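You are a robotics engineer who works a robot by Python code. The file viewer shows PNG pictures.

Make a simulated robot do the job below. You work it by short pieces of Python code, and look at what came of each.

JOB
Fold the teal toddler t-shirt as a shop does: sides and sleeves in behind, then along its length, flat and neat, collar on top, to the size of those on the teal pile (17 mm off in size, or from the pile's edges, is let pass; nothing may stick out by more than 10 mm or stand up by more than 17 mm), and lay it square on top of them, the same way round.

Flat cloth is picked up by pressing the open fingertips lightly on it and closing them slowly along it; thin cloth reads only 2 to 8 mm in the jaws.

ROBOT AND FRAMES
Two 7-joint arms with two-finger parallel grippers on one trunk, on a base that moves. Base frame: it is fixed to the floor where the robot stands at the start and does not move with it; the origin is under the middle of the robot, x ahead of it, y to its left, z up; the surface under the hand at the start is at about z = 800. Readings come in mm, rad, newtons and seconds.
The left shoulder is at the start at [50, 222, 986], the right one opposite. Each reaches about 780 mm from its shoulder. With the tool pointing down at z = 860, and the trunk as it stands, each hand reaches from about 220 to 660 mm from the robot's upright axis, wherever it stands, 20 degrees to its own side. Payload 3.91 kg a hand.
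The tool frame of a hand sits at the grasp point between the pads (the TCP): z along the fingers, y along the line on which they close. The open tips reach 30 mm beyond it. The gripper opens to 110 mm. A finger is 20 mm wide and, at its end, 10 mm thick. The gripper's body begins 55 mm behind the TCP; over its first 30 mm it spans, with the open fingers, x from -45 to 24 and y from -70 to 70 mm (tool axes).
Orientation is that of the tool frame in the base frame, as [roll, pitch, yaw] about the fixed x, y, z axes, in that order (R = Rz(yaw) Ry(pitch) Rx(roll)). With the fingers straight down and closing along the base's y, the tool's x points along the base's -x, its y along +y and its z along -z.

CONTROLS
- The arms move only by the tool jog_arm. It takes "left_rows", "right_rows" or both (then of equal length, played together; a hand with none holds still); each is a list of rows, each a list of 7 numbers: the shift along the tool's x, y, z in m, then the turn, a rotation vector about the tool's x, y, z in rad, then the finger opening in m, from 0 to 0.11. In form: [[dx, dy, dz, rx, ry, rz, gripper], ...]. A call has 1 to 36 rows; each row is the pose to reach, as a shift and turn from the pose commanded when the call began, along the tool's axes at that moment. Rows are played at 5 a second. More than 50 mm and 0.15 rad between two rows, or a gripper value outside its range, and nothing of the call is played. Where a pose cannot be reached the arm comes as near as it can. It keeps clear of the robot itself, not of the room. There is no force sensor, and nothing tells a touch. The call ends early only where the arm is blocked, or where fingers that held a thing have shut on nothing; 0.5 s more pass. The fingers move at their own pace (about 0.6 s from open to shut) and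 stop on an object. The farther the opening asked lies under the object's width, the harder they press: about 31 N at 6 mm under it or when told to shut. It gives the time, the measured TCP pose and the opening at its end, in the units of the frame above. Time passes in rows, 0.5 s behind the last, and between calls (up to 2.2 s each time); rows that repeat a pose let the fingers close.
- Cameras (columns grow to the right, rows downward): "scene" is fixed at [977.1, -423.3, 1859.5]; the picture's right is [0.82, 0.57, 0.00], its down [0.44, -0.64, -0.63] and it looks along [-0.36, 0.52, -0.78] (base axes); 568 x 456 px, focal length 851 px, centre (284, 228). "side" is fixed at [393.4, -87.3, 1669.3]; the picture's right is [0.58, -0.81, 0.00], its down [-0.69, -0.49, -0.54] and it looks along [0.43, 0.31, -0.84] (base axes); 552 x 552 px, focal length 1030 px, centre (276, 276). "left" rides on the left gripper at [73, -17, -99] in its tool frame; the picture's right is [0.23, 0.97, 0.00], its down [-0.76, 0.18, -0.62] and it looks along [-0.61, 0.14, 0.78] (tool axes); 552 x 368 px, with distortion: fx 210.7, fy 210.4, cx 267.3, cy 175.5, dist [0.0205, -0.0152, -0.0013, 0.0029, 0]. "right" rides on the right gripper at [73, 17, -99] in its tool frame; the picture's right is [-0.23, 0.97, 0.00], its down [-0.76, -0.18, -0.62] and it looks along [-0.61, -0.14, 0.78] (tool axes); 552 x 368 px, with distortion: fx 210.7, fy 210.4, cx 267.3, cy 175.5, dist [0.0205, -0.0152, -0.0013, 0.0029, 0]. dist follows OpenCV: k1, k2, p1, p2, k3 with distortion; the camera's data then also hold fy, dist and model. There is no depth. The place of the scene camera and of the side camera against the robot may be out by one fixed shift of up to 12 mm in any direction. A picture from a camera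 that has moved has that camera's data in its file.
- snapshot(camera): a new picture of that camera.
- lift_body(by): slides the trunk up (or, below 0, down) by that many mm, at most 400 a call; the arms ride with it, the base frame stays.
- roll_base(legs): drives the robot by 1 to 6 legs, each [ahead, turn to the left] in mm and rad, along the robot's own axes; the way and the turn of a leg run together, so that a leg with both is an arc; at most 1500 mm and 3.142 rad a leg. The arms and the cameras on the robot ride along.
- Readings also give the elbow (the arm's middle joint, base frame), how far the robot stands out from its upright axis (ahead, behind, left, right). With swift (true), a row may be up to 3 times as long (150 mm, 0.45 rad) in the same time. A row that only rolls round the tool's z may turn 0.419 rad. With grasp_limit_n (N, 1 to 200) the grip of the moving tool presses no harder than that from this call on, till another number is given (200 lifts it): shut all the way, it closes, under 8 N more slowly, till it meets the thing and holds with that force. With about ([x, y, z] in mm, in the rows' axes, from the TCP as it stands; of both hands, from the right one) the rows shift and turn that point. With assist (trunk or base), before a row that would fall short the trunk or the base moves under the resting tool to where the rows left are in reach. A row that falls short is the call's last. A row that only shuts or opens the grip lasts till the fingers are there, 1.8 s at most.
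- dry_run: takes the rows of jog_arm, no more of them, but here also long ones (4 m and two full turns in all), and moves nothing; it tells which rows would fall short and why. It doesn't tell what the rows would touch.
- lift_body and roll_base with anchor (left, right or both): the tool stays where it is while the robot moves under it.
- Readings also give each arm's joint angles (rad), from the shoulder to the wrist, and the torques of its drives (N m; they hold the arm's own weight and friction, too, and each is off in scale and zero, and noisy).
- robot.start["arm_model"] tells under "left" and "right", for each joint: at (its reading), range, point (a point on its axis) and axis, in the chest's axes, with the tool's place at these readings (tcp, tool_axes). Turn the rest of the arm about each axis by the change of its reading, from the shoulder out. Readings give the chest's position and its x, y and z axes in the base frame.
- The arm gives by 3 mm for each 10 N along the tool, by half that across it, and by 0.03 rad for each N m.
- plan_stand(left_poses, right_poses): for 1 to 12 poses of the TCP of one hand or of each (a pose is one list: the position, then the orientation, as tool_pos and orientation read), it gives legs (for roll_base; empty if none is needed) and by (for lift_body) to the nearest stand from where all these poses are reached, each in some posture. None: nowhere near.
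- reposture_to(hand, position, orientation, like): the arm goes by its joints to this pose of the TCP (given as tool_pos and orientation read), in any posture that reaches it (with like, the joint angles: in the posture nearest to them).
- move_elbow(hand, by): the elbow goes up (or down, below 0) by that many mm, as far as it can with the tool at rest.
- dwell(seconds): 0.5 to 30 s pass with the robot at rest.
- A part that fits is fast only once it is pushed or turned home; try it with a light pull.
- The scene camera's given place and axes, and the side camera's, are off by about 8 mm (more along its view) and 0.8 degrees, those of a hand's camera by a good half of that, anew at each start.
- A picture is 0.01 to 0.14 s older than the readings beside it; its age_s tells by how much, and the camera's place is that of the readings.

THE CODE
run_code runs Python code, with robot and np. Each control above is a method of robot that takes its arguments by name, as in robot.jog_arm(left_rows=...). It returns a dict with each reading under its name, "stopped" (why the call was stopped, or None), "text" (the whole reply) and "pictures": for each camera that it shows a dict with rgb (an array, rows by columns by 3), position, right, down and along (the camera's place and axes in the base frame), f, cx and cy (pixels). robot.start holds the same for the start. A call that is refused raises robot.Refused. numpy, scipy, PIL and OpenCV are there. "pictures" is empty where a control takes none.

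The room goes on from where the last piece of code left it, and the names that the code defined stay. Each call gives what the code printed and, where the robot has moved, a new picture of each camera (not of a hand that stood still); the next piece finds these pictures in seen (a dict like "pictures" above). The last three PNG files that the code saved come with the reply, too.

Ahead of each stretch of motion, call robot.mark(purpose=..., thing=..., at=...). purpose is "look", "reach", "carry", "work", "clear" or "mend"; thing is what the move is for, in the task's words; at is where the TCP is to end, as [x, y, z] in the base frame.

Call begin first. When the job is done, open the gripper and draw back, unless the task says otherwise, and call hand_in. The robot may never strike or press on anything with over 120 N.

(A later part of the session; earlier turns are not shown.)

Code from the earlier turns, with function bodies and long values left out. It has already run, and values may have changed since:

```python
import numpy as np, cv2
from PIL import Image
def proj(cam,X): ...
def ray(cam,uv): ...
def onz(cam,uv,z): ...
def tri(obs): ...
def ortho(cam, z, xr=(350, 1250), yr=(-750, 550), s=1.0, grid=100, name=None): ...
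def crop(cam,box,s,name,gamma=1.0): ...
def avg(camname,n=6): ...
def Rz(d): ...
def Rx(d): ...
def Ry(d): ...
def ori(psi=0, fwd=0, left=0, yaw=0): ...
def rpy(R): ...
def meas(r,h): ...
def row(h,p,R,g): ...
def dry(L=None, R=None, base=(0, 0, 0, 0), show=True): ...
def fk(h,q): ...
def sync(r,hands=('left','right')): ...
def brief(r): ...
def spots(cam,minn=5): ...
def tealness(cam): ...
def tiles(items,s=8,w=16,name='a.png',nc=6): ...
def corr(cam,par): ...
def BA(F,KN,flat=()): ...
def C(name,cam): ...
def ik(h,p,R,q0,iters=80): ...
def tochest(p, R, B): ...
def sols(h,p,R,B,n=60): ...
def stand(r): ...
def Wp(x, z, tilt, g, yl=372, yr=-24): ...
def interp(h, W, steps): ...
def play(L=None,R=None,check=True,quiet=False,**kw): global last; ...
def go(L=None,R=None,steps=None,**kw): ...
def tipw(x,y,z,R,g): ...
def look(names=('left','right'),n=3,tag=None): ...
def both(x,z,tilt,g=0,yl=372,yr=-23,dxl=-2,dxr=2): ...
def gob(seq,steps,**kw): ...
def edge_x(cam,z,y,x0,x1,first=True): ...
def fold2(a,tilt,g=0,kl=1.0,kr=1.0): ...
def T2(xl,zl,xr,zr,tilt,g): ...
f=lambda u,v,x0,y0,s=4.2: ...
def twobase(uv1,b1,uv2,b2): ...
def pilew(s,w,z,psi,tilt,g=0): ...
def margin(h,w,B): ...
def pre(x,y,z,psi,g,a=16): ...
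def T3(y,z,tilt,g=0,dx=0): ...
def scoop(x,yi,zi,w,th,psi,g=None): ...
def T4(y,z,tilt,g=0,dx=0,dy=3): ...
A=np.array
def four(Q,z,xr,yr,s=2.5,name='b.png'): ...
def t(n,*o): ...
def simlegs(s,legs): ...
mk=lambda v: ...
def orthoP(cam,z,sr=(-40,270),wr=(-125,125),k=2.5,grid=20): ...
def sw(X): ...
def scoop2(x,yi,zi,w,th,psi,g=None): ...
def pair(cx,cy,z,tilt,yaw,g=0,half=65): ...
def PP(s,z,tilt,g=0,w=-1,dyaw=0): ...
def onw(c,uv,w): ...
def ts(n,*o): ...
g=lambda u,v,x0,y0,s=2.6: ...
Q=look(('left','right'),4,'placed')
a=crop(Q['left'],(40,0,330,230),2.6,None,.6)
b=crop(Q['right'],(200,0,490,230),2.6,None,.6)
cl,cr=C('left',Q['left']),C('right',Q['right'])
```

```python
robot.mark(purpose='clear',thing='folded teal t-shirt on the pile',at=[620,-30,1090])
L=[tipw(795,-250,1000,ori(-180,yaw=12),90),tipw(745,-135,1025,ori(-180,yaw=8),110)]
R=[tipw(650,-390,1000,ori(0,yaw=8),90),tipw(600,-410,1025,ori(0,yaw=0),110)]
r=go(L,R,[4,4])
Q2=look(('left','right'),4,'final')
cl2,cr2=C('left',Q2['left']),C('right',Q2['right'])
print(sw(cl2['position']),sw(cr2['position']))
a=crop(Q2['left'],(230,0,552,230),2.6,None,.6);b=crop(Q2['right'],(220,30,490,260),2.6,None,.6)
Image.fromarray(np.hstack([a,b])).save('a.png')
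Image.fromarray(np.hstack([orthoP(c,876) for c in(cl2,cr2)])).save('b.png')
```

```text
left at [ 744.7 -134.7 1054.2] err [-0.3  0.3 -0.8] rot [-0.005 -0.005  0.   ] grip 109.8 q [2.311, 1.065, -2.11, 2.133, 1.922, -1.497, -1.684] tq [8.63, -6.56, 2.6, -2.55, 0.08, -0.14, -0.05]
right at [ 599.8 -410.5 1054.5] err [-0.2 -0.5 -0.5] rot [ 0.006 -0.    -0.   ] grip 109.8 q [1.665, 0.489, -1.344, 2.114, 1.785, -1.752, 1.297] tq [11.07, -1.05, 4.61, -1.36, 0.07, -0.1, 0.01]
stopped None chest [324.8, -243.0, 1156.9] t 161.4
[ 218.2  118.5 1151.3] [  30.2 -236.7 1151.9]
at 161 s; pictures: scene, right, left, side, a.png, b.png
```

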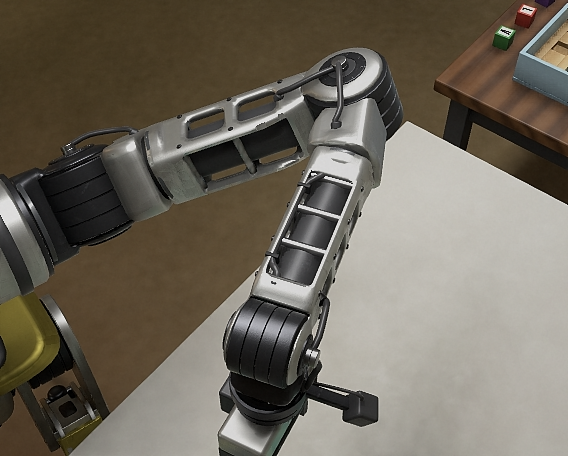

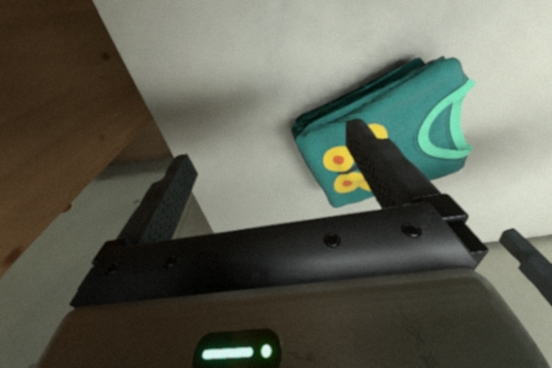

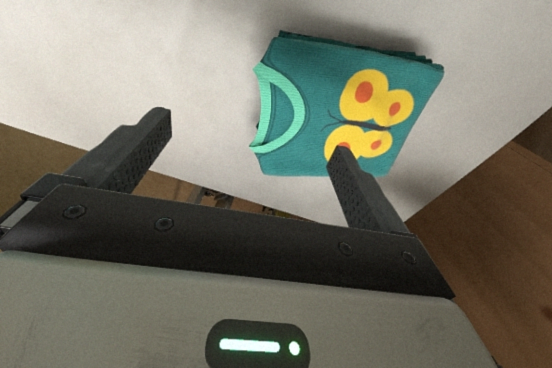

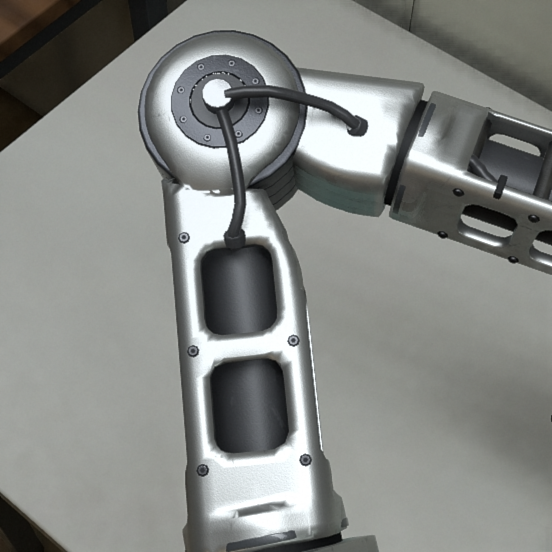

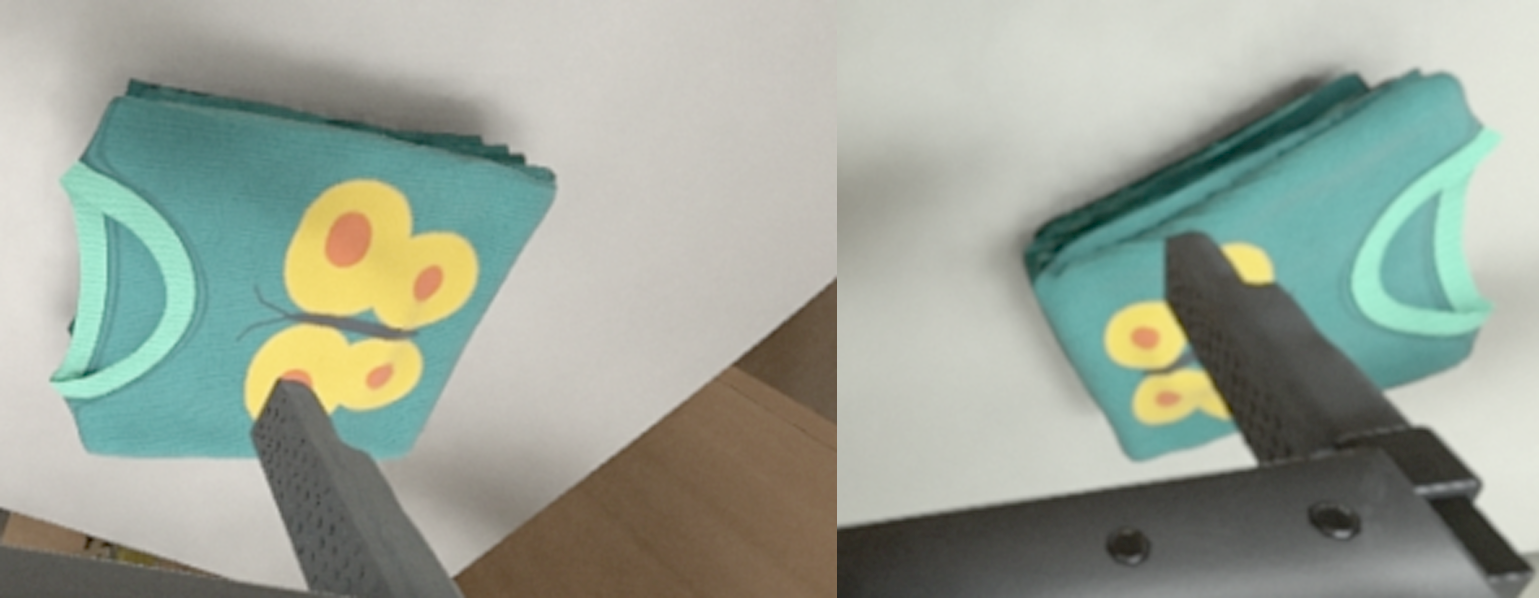

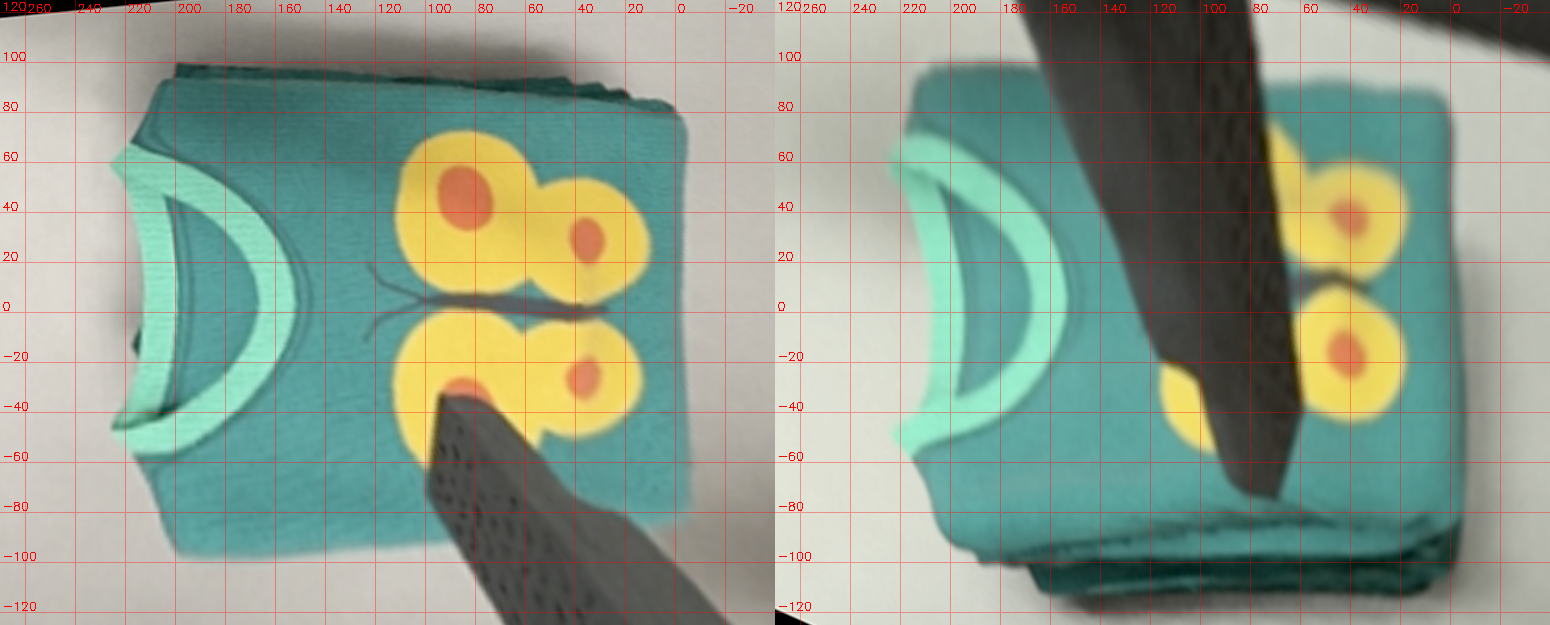

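Request:
hand_in()

```text
Handed in.
```

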